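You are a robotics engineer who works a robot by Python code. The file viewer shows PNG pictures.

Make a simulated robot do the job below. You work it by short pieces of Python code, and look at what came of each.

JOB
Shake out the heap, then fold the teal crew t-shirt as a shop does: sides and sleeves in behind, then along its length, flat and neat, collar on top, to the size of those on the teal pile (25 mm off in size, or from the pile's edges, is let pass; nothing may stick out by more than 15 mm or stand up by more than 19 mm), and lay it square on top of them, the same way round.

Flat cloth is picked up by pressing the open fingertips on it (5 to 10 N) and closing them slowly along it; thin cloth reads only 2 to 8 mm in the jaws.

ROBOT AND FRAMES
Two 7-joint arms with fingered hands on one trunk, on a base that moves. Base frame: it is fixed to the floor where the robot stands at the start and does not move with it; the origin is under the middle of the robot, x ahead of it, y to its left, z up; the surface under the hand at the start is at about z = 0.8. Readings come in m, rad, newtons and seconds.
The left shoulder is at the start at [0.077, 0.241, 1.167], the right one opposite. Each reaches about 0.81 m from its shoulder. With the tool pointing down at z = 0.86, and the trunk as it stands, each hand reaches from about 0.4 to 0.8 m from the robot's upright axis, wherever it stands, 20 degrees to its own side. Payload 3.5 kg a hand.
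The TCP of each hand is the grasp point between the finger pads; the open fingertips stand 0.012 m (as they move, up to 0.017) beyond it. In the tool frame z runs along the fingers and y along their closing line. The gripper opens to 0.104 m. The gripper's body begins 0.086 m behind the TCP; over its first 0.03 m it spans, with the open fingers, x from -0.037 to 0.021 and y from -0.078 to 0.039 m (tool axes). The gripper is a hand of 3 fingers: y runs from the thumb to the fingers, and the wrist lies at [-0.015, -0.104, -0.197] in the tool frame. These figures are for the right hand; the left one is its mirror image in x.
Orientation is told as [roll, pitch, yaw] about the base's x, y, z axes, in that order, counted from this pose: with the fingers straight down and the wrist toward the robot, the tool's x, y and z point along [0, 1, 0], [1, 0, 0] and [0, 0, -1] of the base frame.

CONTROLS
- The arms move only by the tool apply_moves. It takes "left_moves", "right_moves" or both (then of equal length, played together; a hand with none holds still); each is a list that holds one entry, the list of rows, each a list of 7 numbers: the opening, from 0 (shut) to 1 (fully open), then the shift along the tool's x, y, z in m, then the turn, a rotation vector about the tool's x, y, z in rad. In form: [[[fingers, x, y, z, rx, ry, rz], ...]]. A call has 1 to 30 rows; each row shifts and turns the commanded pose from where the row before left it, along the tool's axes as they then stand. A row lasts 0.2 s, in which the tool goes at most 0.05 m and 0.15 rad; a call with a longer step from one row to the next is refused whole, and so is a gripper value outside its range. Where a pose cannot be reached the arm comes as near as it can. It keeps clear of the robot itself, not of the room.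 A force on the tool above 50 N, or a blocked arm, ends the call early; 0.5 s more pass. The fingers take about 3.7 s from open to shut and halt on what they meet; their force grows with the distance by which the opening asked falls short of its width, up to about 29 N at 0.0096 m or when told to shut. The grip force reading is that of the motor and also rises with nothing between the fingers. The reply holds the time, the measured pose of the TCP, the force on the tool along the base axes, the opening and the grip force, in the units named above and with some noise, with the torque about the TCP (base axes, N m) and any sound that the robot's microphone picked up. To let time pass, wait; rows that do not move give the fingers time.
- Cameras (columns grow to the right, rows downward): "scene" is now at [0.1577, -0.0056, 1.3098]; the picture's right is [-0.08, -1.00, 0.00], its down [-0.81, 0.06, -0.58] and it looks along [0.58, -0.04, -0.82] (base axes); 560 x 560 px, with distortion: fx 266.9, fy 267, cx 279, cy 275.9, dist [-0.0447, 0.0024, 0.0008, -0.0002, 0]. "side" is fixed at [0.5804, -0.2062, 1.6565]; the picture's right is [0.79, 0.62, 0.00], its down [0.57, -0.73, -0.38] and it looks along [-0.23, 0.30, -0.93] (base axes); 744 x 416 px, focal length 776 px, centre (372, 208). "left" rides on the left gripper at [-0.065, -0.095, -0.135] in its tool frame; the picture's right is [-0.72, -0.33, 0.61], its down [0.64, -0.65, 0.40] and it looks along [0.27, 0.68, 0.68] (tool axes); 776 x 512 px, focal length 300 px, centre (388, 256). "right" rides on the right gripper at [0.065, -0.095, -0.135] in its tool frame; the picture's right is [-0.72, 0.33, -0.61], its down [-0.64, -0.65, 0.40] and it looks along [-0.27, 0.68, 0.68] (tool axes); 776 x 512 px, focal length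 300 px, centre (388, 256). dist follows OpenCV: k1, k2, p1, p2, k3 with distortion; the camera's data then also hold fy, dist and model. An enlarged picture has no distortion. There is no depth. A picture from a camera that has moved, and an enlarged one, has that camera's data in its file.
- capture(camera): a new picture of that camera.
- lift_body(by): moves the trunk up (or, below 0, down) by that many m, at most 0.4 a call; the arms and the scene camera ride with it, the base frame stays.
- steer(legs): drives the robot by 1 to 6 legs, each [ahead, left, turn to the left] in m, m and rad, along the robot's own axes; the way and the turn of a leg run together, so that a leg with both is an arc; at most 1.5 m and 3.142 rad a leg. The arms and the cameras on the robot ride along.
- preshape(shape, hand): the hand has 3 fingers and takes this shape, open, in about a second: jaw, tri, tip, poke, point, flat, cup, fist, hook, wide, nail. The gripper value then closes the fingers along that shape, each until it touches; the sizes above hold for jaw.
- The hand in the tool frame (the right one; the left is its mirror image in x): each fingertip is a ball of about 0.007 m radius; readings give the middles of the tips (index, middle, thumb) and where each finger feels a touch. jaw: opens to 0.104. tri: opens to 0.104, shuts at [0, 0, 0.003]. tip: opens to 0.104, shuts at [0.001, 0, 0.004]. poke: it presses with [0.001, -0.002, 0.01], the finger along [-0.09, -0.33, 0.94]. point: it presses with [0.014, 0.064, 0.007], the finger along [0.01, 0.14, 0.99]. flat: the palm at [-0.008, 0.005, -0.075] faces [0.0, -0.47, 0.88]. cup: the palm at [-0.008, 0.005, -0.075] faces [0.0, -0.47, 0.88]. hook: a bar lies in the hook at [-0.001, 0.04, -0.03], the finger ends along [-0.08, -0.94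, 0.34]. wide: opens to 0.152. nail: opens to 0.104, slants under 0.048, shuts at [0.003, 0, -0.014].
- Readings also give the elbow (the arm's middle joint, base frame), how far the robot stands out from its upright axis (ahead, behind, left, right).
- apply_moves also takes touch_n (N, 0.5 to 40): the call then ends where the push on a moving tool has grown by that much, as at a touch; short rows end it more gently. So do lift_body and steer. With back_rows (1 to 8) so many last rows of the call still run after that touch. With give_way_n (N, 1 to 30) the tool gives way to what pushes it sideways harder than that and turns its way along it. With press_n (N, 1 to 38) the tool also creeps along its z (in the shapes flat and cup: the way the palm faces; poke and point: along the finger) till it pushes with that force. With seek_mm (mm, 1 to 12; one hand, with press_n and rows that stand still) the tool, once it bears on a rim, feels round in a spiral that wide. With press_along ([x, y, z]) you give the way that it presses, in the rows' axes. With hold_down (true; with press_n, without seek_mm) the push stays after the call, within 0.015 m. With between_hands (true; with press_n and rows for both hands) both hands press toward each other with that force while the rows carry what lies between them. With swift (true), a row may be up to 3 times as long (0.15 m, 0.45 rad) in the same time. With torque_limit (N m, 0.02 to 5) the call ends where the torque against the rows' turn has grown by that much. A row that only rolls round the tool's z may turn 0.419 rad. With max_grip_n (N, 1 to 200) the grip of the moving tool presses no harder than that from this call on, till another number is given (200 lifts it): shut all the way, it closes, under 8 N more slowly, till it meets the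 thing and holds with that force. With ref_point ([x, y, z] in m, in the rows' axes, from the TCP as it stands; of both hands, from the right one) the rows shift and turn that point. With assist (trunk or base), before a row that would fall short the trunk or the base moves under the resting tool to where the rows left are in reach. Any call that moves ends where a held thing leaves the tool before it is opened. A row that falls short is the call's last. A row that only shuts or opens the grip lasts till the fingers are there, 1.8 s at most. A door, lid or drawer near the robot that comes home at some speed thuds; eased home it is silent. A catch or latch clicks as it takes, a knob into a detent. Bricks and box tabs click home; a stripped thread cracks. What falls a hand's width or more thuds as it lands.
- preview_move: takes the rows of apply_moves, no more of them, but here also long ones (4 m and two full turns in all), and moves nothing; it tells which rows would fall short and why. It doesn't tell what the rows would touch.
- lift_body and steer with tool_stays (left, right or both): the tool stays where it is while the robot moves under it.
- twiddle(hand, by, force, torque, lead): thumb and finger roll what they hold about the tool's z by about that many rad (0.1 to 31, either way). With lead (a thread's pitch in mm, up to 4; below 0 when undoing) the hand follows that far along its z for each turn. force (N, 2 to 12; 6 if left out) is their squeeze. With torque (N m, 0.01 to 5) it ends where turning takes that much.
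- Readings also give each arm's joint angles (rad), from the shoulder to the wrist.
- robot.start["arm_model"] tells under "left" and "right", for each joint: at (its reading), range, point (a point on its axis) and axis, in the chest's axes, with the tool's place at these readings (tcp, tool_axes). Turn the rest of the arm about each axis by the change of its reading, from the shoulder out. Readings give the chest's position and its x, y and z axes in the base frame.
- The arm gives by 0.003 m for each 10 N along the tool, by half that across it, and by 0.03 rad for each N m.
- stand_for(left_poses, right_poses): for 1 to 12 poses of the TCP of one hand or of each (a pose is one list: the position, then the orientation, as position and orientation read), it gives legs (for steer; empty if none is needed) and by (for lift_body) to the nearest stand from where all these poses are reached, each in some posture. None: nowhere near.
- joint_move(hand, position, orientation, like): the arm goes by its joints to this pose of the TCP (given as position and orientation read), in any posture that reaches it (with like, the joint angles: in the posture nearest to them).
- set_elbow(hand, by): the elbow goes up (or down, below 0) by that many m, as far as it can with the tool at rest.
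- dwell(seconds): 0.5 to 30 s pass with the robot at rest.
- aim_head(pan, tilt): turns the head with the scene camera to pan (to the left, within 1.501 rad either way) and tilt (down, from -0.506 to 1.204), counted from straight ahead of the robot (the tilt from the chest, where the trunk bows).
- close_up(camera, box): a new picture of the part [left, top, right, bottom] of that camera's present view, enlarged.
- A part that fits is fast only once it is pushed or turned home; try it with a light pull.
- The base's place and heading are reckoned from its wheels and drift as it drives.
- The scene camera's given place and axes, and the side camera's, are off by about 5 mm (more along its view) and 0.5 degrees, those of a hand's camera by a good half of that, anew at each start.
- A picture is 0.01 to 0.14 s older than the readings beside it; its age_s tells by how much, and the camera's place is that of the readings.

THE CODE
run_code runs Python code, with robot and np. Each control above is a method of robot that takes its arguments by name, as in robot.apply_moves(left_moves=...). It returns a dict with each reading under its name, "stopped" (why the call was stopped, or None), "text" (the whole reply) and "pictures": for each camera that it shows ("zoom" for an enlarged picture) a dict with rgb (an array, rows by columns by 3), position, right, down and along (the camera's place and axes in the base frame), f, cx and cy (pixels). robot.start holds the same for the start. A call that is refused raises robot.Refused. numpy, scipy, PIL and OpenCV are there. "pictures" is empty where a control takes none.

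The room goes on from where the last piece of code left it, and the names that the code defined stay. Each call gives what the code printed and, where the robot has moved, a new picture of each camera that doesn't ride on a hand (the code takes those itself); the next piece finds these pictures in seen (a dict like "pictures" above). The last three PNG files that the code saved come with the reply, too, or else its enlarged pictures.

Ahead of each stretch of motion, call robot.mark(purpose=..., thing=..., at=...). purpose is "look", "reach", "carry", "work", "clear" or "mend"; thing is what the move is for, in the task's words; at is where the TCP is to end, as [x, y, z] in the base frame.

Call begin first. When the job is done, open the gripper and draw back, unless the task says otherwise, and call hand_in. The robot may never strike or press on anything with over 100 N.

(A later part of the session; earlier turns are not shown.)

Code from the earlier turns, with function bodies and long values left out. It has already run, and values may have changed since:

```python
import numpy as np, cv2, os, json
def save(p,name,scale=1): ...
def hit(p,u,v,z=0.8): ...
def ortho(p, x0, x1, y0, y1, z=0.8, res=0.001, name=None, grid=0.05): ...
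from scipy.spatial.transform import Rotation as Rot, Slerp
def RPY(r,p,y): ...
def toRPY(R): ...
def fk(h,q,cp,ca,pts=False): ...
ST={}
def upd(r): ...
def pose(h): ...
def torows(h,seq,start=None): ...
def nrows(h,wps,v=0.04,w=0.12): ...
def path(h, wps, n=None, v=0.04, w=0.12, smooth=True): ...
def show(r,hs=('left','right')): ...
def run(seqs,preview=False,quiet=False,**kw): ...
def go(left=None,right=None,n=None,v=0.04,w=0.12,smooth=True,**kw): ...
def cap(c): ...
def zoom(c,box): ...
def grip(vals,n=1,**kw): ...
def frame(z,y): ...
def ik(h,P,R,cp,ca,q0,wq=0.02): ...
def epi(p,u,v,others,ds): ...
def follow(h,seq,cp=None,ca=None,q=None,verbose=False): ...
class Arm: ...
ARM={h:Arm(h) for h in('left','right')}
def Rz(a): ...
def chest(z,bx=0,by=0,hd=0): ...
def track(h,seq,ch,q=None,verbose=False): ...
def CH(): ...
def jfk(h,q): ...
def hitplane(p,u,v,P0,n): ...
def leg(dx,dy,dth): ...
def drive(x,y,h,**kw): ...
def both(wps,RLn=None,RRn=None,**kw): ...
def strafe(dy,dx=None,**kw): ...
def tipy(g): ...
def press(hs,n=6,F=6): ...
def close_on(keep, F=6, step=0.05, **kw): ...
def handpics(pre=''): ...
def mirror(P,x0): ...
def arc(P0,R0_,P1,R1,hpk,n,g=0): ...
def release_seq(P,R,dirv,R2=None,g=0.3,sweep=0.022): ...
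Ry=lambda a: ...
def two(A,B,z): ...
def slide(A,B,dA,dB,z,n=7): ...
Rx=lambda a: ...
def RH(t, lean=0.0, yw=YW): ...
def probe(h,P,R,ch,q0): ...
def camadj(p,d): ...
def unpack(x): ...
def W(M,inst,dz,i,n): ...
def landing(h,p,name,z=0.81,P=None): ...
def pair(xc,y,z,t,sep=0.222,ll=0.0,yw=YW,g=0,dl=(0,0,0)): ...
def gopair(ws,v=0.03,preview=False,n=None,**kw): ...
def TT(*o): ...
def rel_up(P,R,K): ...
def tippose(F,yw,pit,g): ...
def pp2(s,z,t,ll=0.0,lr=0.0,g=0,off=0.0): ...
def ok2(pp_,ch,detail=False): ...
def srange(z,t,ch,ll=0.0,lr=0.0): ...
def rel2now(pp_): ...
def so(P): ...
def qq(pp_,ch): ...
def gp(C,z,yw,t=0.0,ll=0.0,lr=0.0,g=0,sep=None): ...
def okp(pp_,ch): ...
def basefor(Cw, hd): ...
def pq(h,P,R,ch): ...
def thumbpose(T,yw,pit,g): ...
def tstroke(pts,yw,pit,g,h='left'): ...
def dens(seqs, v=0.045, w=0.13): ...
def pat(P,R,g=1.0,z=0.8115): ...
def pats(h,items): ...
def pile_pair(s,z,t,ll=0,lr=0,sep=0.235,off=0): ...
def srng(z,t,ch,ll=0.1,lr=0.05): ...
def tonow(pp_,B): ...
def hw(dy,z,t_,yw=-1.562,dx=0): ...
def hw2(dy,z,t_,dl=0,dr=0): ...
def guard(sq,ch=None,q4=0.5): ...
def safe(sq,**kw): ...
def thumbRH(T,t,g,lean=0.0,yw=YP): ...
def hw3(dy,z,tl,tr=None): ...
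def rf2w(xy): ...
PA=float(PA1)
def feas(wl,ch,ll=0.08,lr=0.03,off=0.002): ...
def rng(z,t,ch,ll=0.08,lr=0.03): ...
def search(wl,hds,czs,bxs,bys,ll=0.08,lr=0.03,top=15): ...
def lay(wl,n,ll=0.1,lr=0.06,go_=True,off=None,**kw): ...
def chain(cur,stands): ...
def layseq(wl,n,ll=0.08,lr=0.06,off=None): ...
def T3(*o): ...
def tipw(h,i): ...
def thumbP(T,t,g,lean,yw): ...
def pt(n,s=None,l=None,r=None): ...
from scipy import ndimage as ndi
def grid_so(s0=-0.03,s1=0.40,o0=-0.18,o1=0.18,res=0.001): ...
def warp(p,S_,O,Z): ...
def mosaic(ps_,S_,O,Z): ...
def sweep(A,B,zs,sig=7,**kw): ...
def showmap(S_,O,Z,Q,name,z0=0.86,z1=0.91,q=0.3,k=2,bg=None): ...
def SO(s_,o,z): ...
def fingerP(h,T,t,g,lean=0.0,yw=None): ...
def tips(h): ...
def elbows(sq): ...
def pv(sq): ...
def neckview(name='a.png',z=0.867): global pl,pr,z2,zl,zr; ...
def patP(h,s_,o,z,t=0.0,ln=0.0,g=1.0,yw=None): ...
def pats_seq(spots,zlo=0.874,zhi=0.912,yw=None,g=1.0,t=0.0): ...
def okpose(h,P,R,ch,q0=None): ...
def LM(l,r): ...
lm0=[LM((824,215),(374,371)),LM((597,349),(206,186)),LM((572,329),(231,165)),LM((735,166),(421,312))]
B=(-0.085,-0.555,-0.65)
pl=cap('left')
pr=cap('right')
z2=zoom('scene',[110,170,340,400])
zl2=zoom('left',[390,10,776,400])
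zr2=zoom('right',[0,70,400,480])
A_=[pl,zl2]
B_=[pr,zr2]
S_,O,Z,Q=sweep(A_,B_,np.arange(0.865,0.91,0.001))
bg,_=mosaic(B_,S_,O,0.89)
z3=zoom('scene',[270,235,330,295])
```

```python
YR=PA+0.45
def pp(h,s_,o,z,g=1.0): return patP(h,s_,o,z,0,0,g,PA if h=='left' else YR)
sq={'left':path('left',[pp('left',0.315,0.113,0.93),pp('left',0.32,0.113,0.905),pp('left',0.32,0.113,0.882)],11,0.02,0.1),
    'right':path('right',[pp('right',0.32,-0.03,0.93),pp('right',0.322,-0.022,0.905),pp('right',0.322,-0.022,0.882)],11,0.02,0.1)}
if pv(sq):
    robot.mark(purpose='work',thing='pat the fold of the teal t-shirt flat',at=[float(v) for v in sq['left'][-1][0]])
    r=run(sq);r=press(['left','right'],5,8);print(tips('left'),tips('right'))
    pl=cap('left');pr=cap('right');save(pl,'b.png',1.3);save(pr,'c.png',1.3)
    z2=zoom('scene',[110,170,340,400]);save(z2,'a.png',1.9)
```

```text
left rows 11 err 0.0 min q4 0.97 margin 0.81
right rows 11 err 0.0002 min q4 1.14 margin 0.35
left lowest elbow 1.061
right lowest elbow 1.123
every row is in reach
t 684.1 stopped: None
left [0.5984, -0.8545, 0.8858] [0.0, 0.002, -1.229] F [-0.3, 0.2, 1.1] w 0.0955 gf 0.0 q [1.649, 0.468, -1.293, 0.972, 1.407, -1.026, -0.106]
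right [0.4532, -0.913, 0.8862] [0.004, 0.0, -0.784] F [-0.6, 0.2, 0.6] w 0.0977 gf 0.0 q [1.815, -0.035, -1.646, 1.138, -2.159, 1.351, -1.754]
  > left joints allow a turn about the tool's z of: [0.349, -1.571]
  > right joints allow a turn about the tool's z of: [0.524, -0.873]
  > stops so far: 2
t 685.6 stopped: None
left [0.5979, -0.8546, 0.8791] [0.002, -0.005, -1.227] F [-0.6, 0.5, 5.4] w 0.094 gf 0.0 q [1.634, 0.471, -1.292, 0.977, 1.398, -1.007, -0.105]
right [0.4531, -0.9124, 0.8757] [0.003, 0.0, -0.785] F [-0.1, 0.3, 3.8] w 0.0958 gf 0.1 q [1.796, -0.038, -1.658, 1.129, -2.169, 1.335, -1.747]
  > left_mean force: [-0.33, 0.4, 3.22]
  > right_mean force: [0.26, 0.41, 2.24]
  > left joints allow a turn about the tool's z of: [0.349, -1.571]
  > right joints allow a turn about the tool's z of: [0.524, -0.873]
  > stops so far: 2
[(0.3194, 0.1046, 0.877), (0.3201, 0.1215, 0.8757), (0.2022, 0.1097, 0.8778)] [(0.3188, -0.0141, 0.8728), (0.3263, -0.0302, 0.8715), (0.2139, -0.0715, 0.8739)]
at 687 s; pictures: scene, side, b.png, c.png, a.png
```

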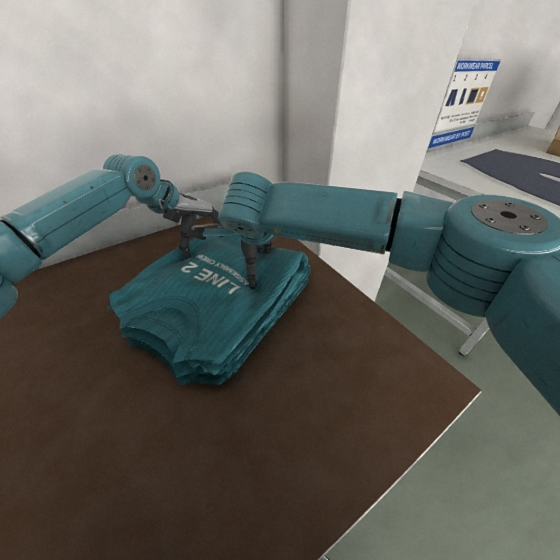

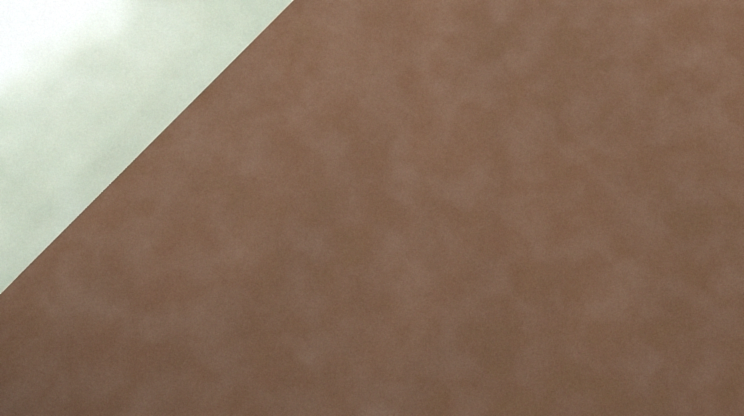

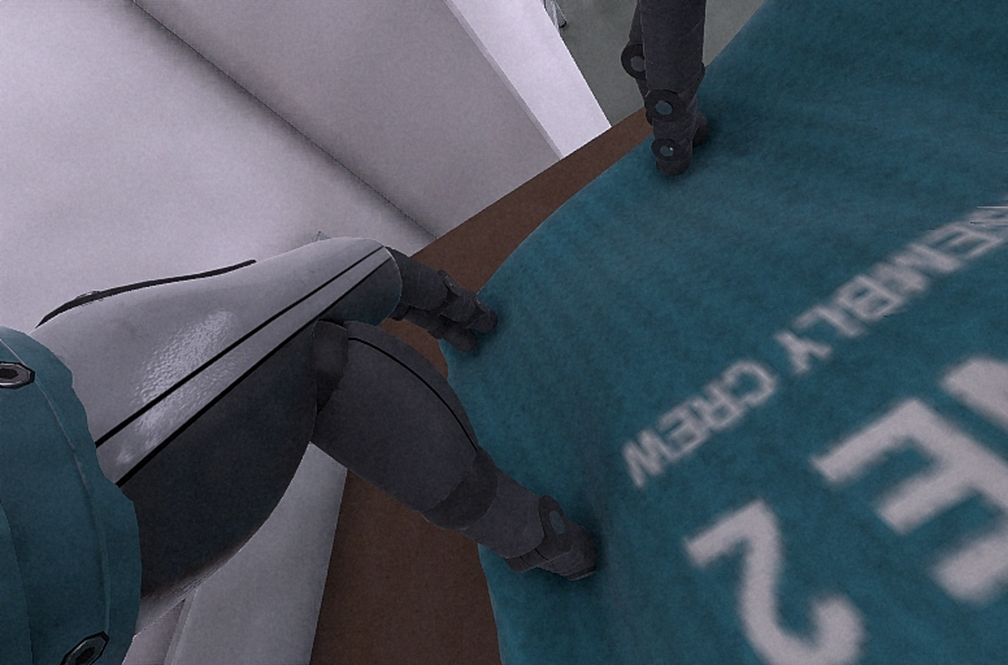

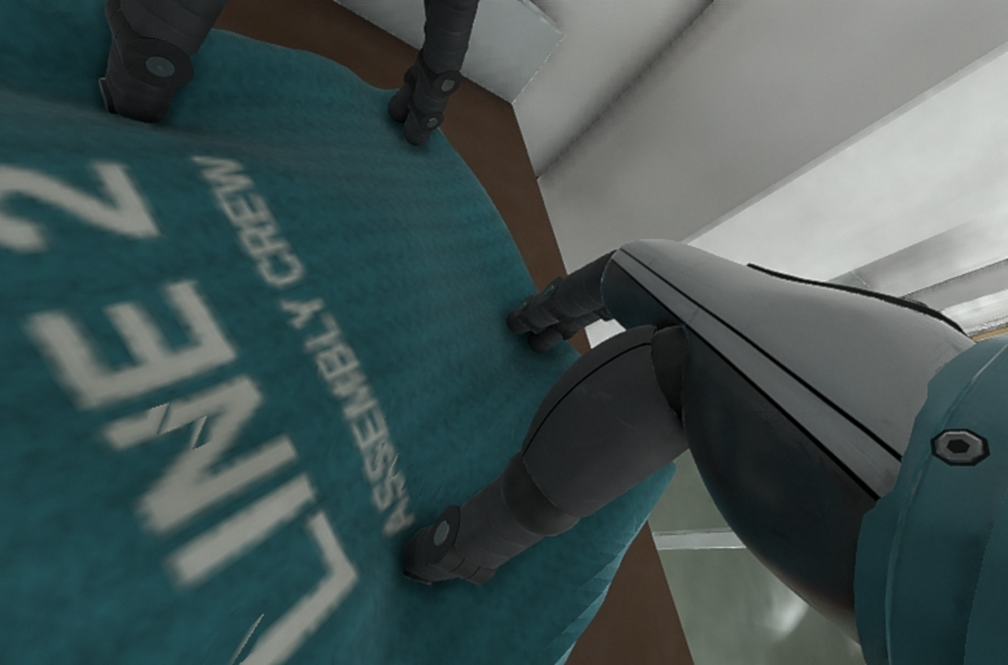

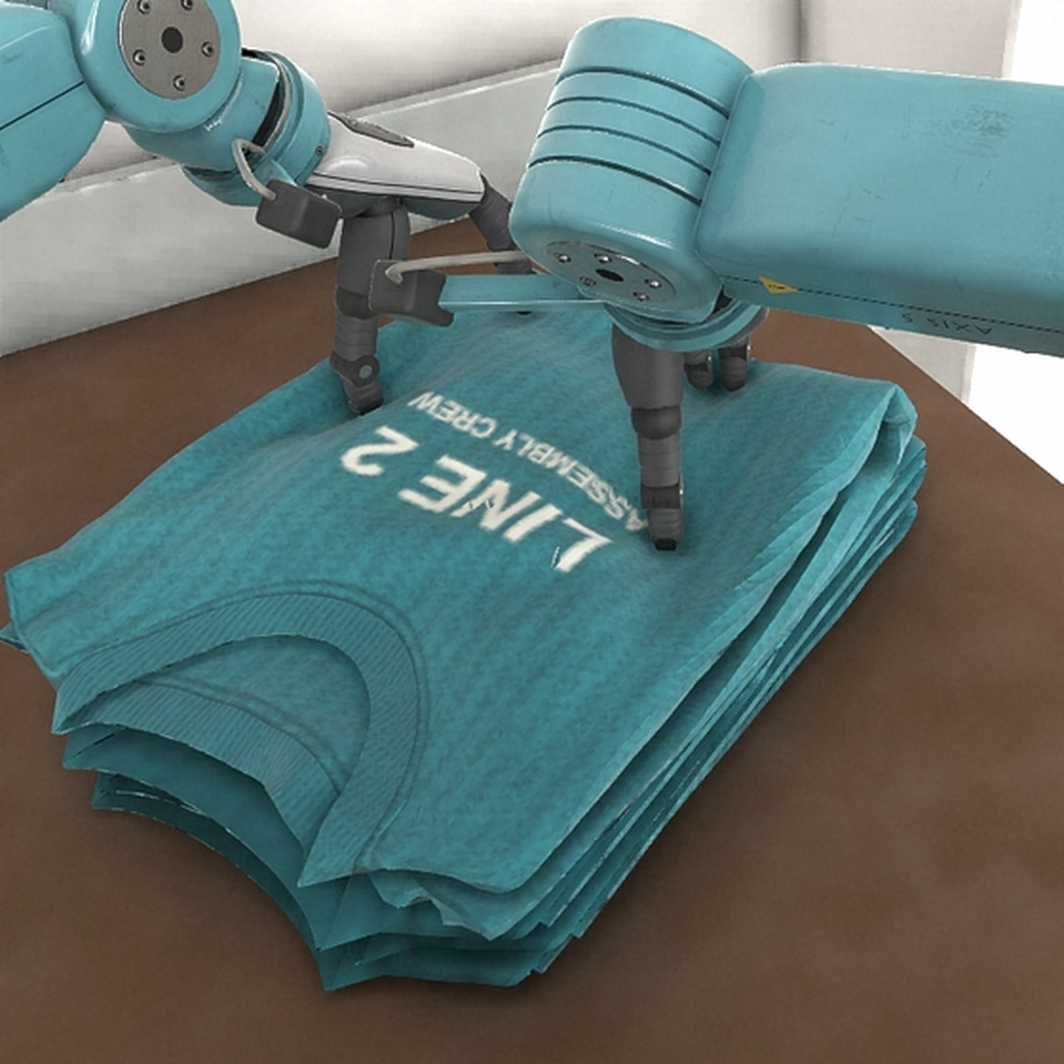

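```python
def hop(h,a,b,zlo,g=1.0,hold=3):
    (s0,o0),(s1,o1)=a,b
    K=[(0,0.885),(0.05,0.9),(0.3,0.91),(0.7,0.91),(0.97,0.9),(1,0.886),(1,zlo+0.004)]+[(1,zlo)]*hold
    return [pp(h,s0+(s1-s0)*u,o0+(o1-o0)*u,z,g) for u,z in K]
LP=[(0.32,0.113),(0.324,0.068),(0.324,0.023)];RP=[(0.322,-0.022),(0.324,-0.066),(0.323,-0.11)]
sq={'left':hop('left',LP[0],LP[1],0.8715)+hop('left',LP[1],LP[2],0.8705),'right':hop('right',RP[0],RP[1],0.870)+hop('right',RP[1],RP[2],0.870)}
sq['left']+=[pp('left',0.324-d,0.023+o,z) for d,o,z in((0,0,0.885),(0.002,0.002,0.905),(0.012,0.012,0.93),(0.028,0.028,0.95),(0.045,0.045,0.962))]
sq['right']+=[pp('right',0.323-d,-0.11,z) for d,z in((0,0.885),(0.002,0.905),(0.012,0.93),(0.028,0.95),(0.045,0.962))]
if pv(sq):
    robot.mark(purpose='work',thing='pat the fold of the teal t-shirt flat',at=[float(v) for v in sq['left'][19][0]])
    r=run({h:sq[h][:10] for h in sq});r=run({h:sq[h][10:20] for h in sq});r=run({h:sq[h][20:] for h in sq})
    pl=cap('left');pr=cap('right')
    z2=zoom('scene',[100,170,340,410]);save(z2,'b.png',1.9)
    zl2=zoom('left',[390,10,776,400]);zr2=zoom('right',[0,70,400,480])
    A_=[pl,zl2];B_=[pr,zr2]
    S_,O,Z,Q=sweep(A_,B_,np.arange(0.865,0.91,0.001));bg,_=mosaic(B_,S_,O,0.885)
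    showmap(S_,O,Z,Q,'a.png',bg=bg)
    z3=zoom('scene',[270,235,330,295]);save(z3,'c.png',1.6)
```

```text
left rows 25 err 0.0 min q4 0.97 margin 0.79
right rows 25 err 0.0002 min q4 1.13 margin 0.36
left lowest elbow 1.048
right lowest elbow 1.107
every row is in reach
t 691.0 stopped: None
left [0.557, -0.8732, 0.8779] [-0.002, -0.011, -1.236] F [0.9, 0.3, 8.0] w 0.104 gf 0.0 q [1.613, 0.473, -1.3, 1.136, 1.304, -1.012, 0.066]
right [0.413, -0.9292, 0.8768] [-0.002, -0.01, -0.778] F [-1.0, 0.6, 10.8] w 0.104 gf 0.0 q [1.813, 0.124, -1.676, 1.391, -2.194, 1.379, -1.662]
  > left_mean force: [0.69, 0.29, 7.73]
  > right_mean force: [-1.29, 0.61, 10.73]
  > left joints allow a turn about the tool's z of: [0.524, -1.745]
  > right joints allow a turn about the tool's z of: [1.047, -0.873]
  > stops so far: 2
t 693.5 stopped: None
left [0.5146, -0.8883, 0.8745] [0.0, 0.0, -1.234] F [-0.1, 0.9, 9.8] w 0.0984 gf 0.2 q [1.62, 0.457, -1.349, 1.265, 1.229, -1.026, 0.246]
right [0.3716, -0.9426, 0.8761] [0.0, -0.026, -0.785] F [-1.6, 1.5, 14.4] w 0.104 gf 0.1 q [1.824, 0.267, -1.691, 1.623, -2.229, 1.422, -1.573]
  > left_mean force: [-0.28, 1.11, 9.06]
  > right_mean force: [-1.76, 1.35, 13.56]
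  > left joints allow a turn about the tool's z of: [0.873, -1.745]
  > right joints allow a turn about the tool's z of: [1.396, -1.047]
  > stops so far: 2
t 695.0 stopped: None
left [0.5428, -0.8313, 0.96] [0.002, 0.016, -1.234] F [-0.3, 0.3, 0.5] w 0.0992 gf 0.0 q [1.756, 0.613, -1.279, 1.358, 1.377, -1.199, 0.162]
right [0.357, -0.9033, 0.9589] [0.0, 0.033, -0.778] F [0.4, -0.1, -0.7] w 0.1014 gf 0.1 q [1.972, 0.229, -1.566, 1.669, -2.012, 1.585, -1.597]
  > left joints allow a turn about the tool's z of: [0.873, -2.094]
  > right joints allow a turn about the tool's z of: [1.396, -1.047]
  > stops so far: 2
at 695 s; pictures: scene, side, b.png, a.png, c.png
```

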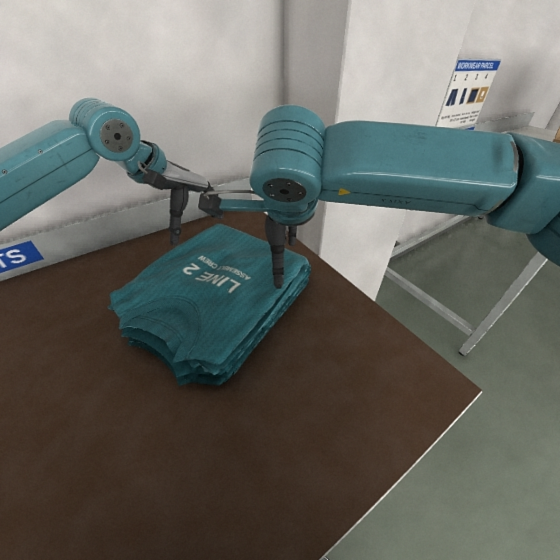

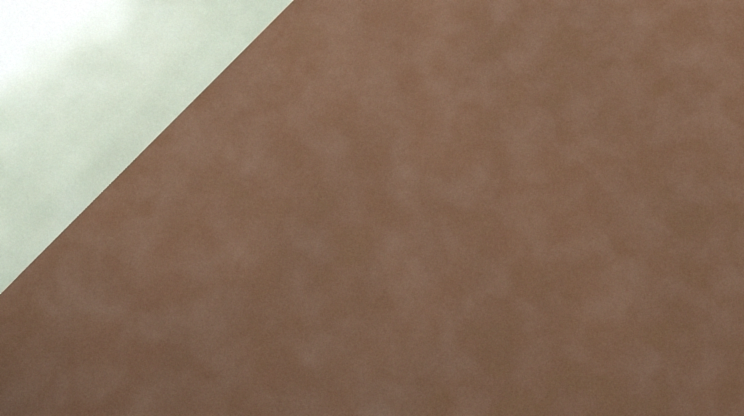

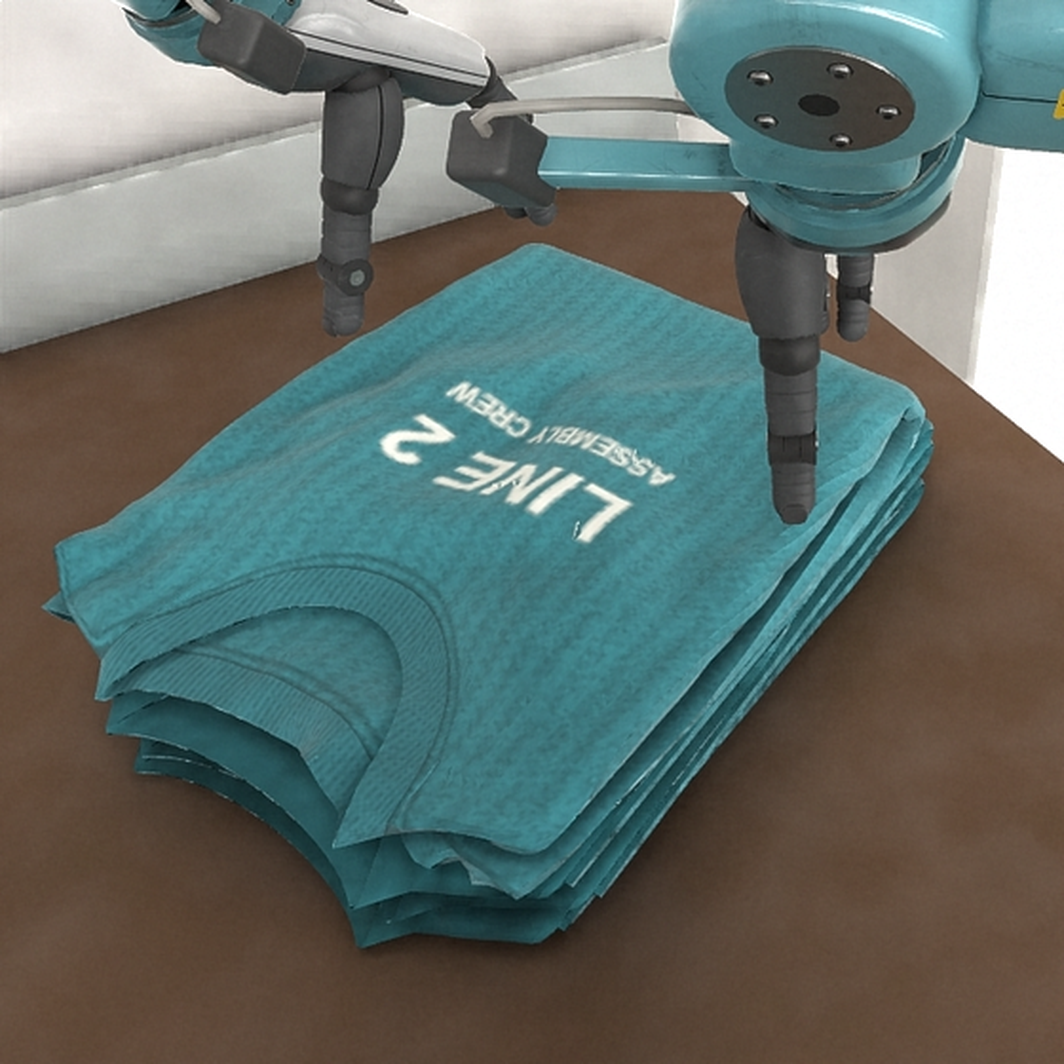

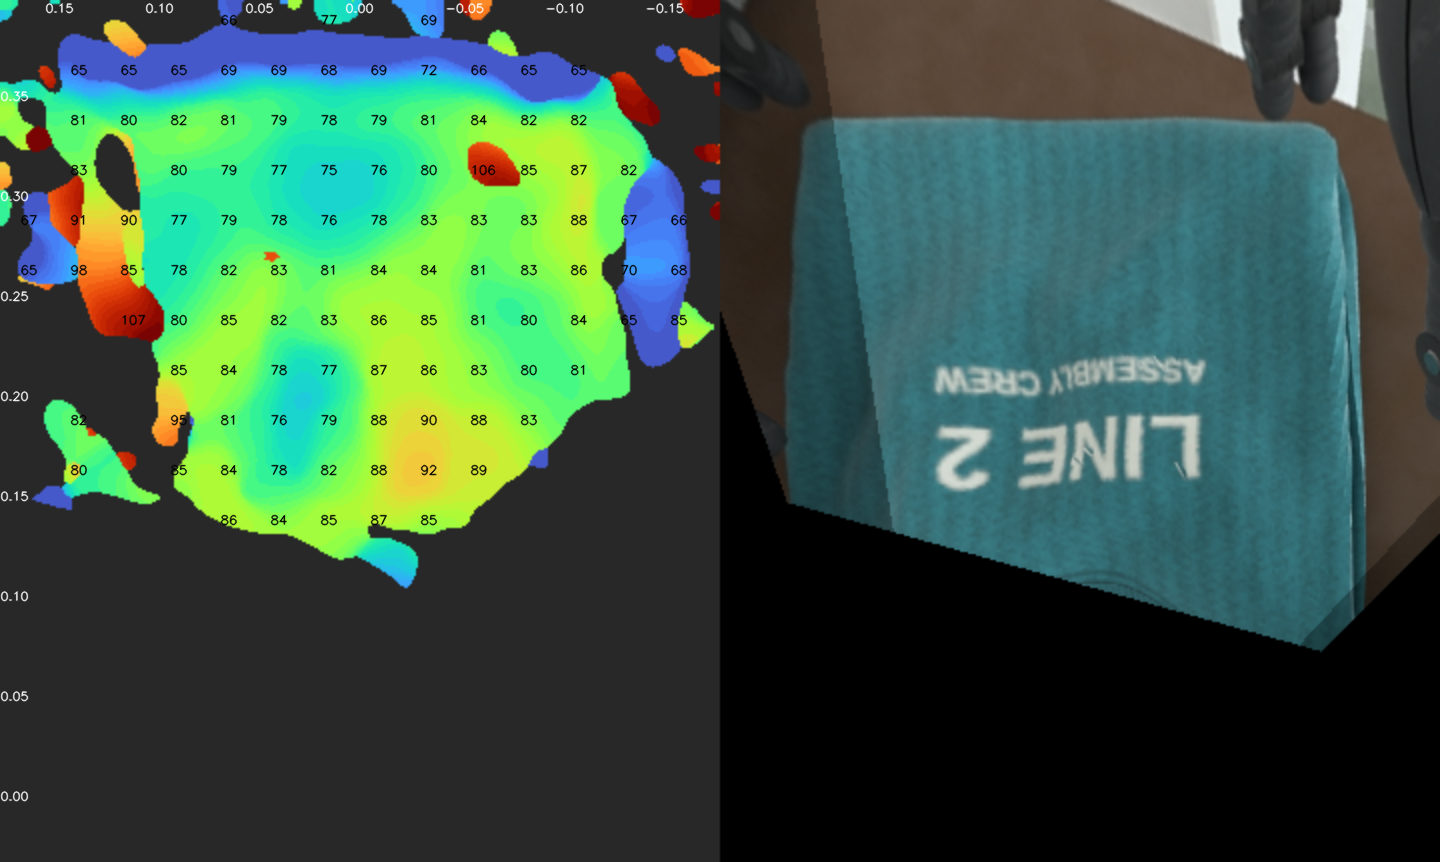

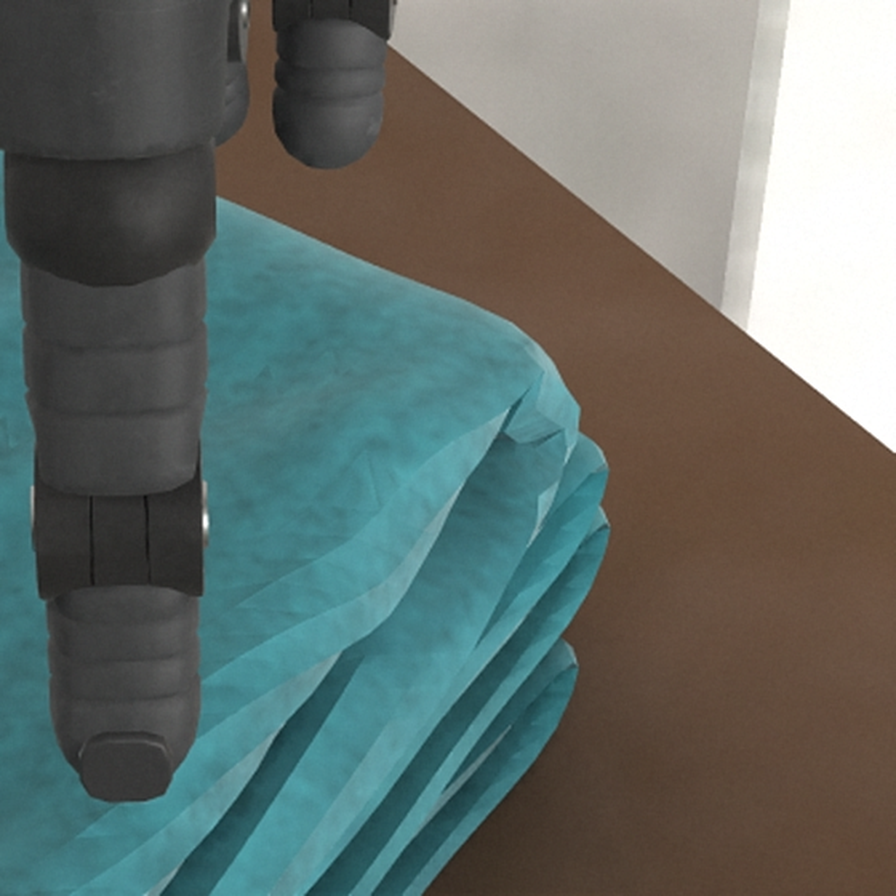

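```python
def pq2(h,s_,o,z,g=0.55): return patP(h,s_,o,z,0,0,g,PA-0.35 if h=='left' else YR)
A1={'left':(0.165,0.082),'right':(0.172,-0.033)}
sq={}
for h in A1:
    s_,o=A1[h]
    sq[h]=path(h,[pq2(h,s_+0.01,o,0.935),pq2(h,s_,o,0.905)],10,0.02,0.1)+[pq2(h,s_,o,z) for z in(0.89,0.879,0.874,0.874,0.874,0.874,0.886,0.905)]
print(pv(sq))
print([ (so(a[0]),so(b[0])) for a,b in zip(sq['left'][::4],sq['right'][::4])])
for h in sq:
    P,R,g=sq[h][13];print(h,'cam',so(P+R@np.array([-0.065 if h=='left' else 0.065,-0.095,-0.135])),'thumb',so(P+R@np.array([0,-tipy(g),0.002])))
```

```text
left rows 18 err 0.0 min q4 1.39 margin 0.81
right rows 18 err 0.0003 min q4 1.39 margin 0.21
left lowest elbow 1.044
right lowest elbow 1.136
every row is in reach
True
[((0.2099, 0.0694, 0.9571), (0.2171, -0.1223, 0.9563)), ((0.1662, 0.0836, 0.9453), (0.1775, -0.0782, 0.946)), ((0.1344, 0.0919, 0.9197), (0.1436, -0.0462, 0.9228)), ((0.1307, 0.0919, 0.8775), (0.1389, -0.0462, 0.8775)), ((0.1307, 0.0919, 0.8895), (0.1389, -0.0462, 0.8895))]
left cam (0.0192, 0.0634, 1.0125) thumb (0.0973, 0.1041, 0.8755)
right cam (0.025, -0.029, 1.0125) thumb (0.1068, -0.0617, 0.8755)
at 695 s; pictures: scene, side
```

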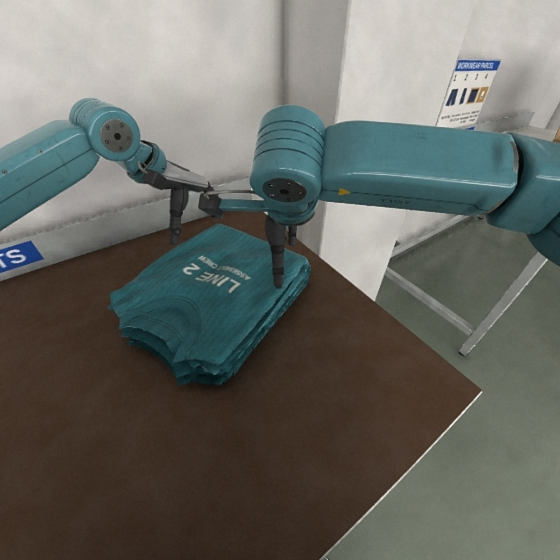

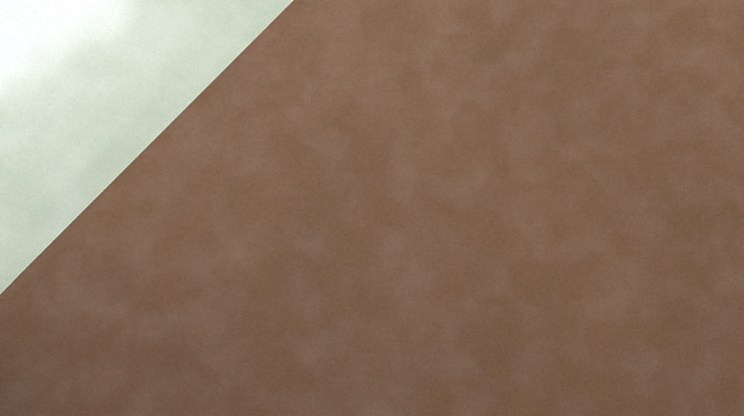

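```python
END={'left':(SO(0.05,0.15,1.02),RH(-0.15,0,PA-0.1),0.7),'right':(SO(0.085,-0.15,1.02),RH(-0.15,0,PA+0.3),0.7)}
up={}
for h in sq:
    P0,R0_,g0=sq[h][-1];P1,R1,g1=END[h];sl=Slerp([0,1],Rot.from_matrix([R0_,R1]))
    up[h]=[(np.array([*(P0+(P1-P0)*u)[:2],P0[2]+(P1[2]-P0[2])*w]),sl(u).as_matrix(),g0+(g1-g0)*u) for u,w in((0.04,0.2),(0.15,0.42),(0.35,0.62),(0.6,0.8),(0.83,0.93),(1,1))]
full={h:sq[h]+up[h] for h in sq}
if pv(full):
    robot.mark(purpose='work',thing='pat the chest of the teal t-shirt flat',at=[float(v) for v in sq['left'][13][0]])
    r=run({h:sq[h][:16] for h in sq})
    robot.mark(purpose='clear',thing='folded teal t-shirt',at=[float(v) for v in END['left'][0]])
    r=run({h:full[h][16:] for h in sq})
    pl=cap('left');pr=cap('right');save(pl,'b.png',1.3);save(pr,'c.png',1.3)
    z2=zoom('scene',[95,190,325,420]);save(z2,'a.png',1.9)
```

```text
left rows 24 err 0.0001 min q4 1.39 margin 0.51
right rows 24 err 0.0003 min q4 1.39 margin 0.21
left lowest elbow 1.044
right lowest elbow 1.136
every row is in reach
t 698.6 stopped: None
left [0.5366, -0.7379, 0.8801] [-0.005, -0.005, -1.578] F [0.1, 0.6, 5.2] w 0.0562 gf 0.0 q [1.513, 0.902, -1.218, 1.538, 1.614, -1.075, -0.365]
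right [0.41, -0.7911, 0.8792] [0.002, 0.0, -0.785] F [0.1, -0.8, 3.5] w 0.0562 gf 0.1 q [1.787, -0.161, -1.632, 1.391, -2.211, 1.585, -1.45]
  > left_mean force: [-0.24, 0.5, 5.18]
  > right_mean force: [-0.03, -0.44, 3.86]
  > left joints allow a turn about the tool's z of: [1.222, -3.316]
  > right joints allow a turn about the tool's z of: [0.524, -1.222]
  > stops so far: 2
t 700.7 stopped: None
left [0.5657, -0.6428, 1.0176] [0.007, 0.154, -1.335] F [-0.5, -0.1, 0.4] w 0.0744 gf 0.1 q [1.843, 1.025, -1.183, 1.531, 1.648, -1.506, -0.152]
right [0.294, -0.7755, 1.0185] [-0.002, 0.153, -0.93] F [0.0, -0.3, -0.5] w 0.0722 gf 0.0 q [2.269, 0.019, -1.559, 1.742, -1.557, 1.71, -1.182]
  > left joints allow a turn about the tool's z of: [1.047, -2.793]
  > right joints allow a turn about the tool's z of: [1.222, -1.571]
  > stops so far: 2
at 701 s; pictures: scene, side, b.png, c.png, a.png
```

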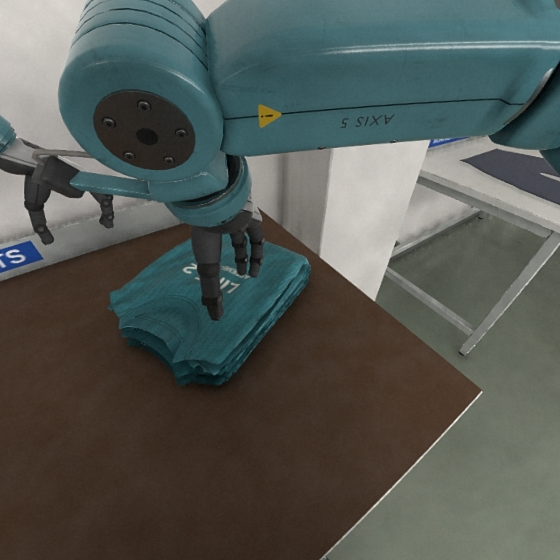

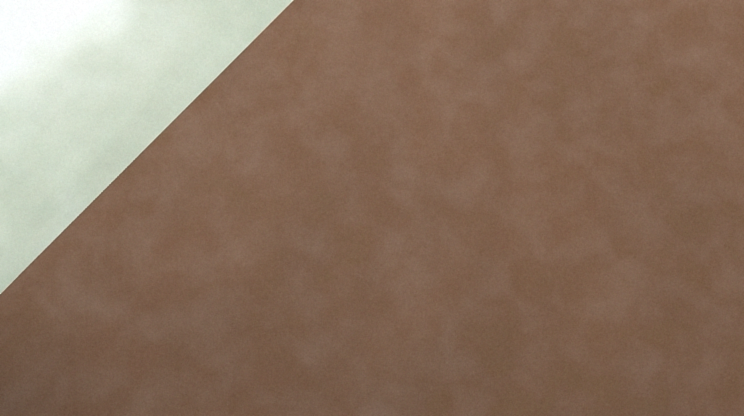

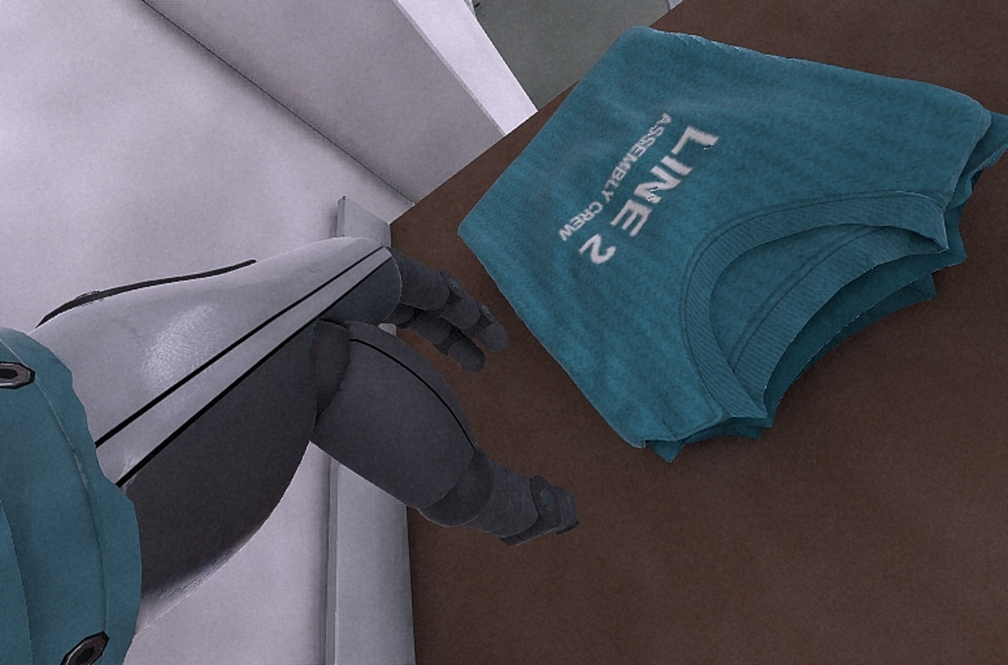

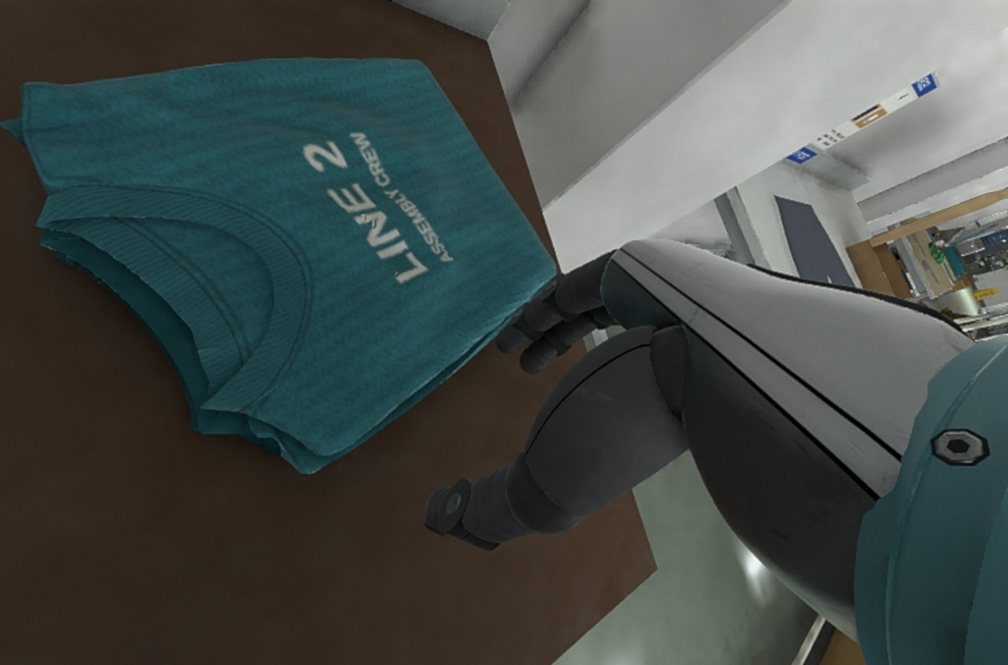

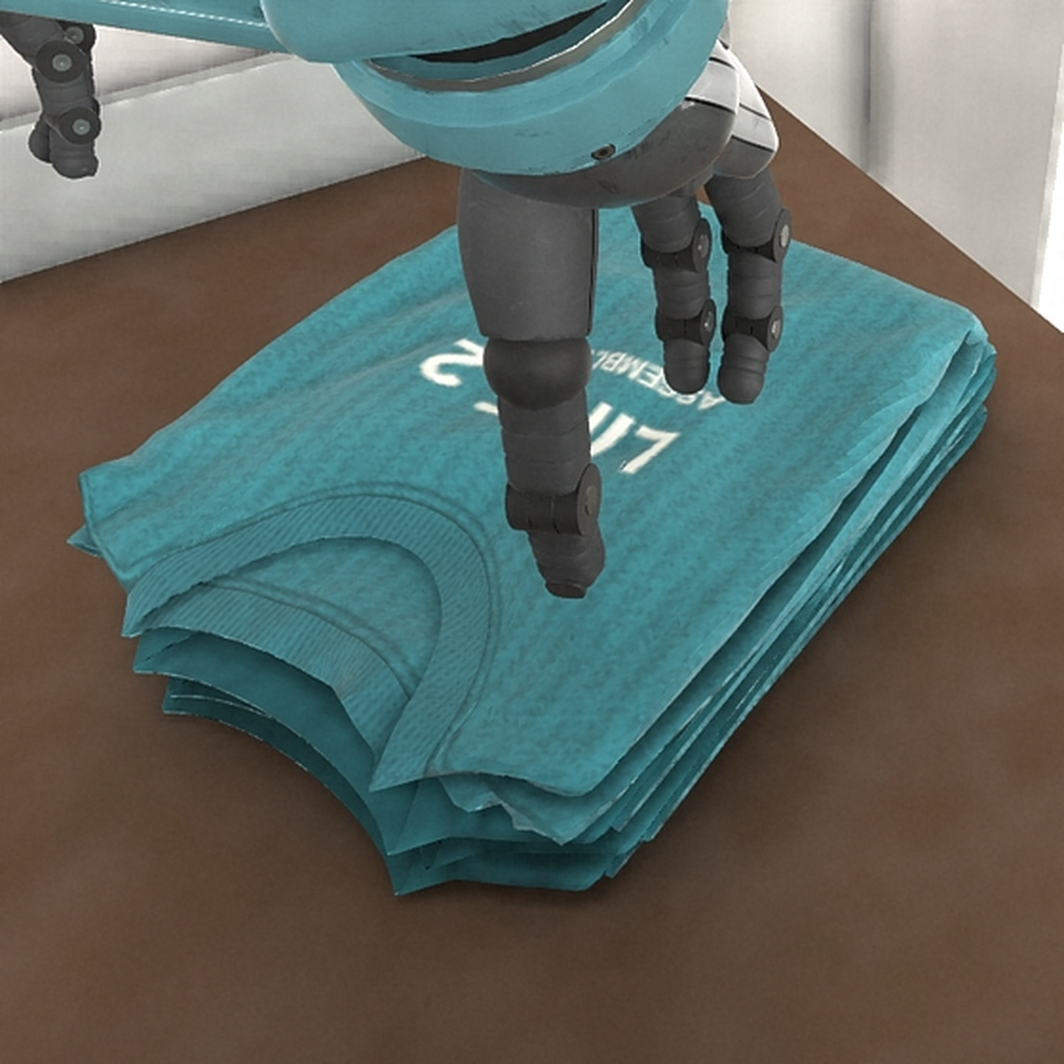

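```python
zl=zoom('left',[340,10,776,370]);zr=zoom('right',[0,30,440,380])
zla=zoom('left',[345,10,640,260]);zlb=zoom('left',[450,60,776,370]);zra=zoom('right',[200,30,440,320]);zrb=zoom('right',[0,40,330,380])
A_=[pl,zl];B_=[pr,zr]
S_,O,Z,Q=sweep(A_,B_,np.arange(0.85,0.905,0.001))
bg,_=mosaic(A_,S_,O,0.878)
showmap(S_,O,Z,Q,'a.png',bg=bg)
save(zl,'b.png',1.7);save(zr,'c.png',1.7)
m=(Q>0.5)&(S_>0.04)&(S_<0.325)&(abs(O-0.003)<0.12);print(m.mean(),np.percentile(Z[m],[5,25,50,75,95,99]))
```

```text
0.41801366331528744 [0.865 0.879 0.884 0.887 0.89  0.897]
at 701 s; pictures: a.png, b.png, c.png
```

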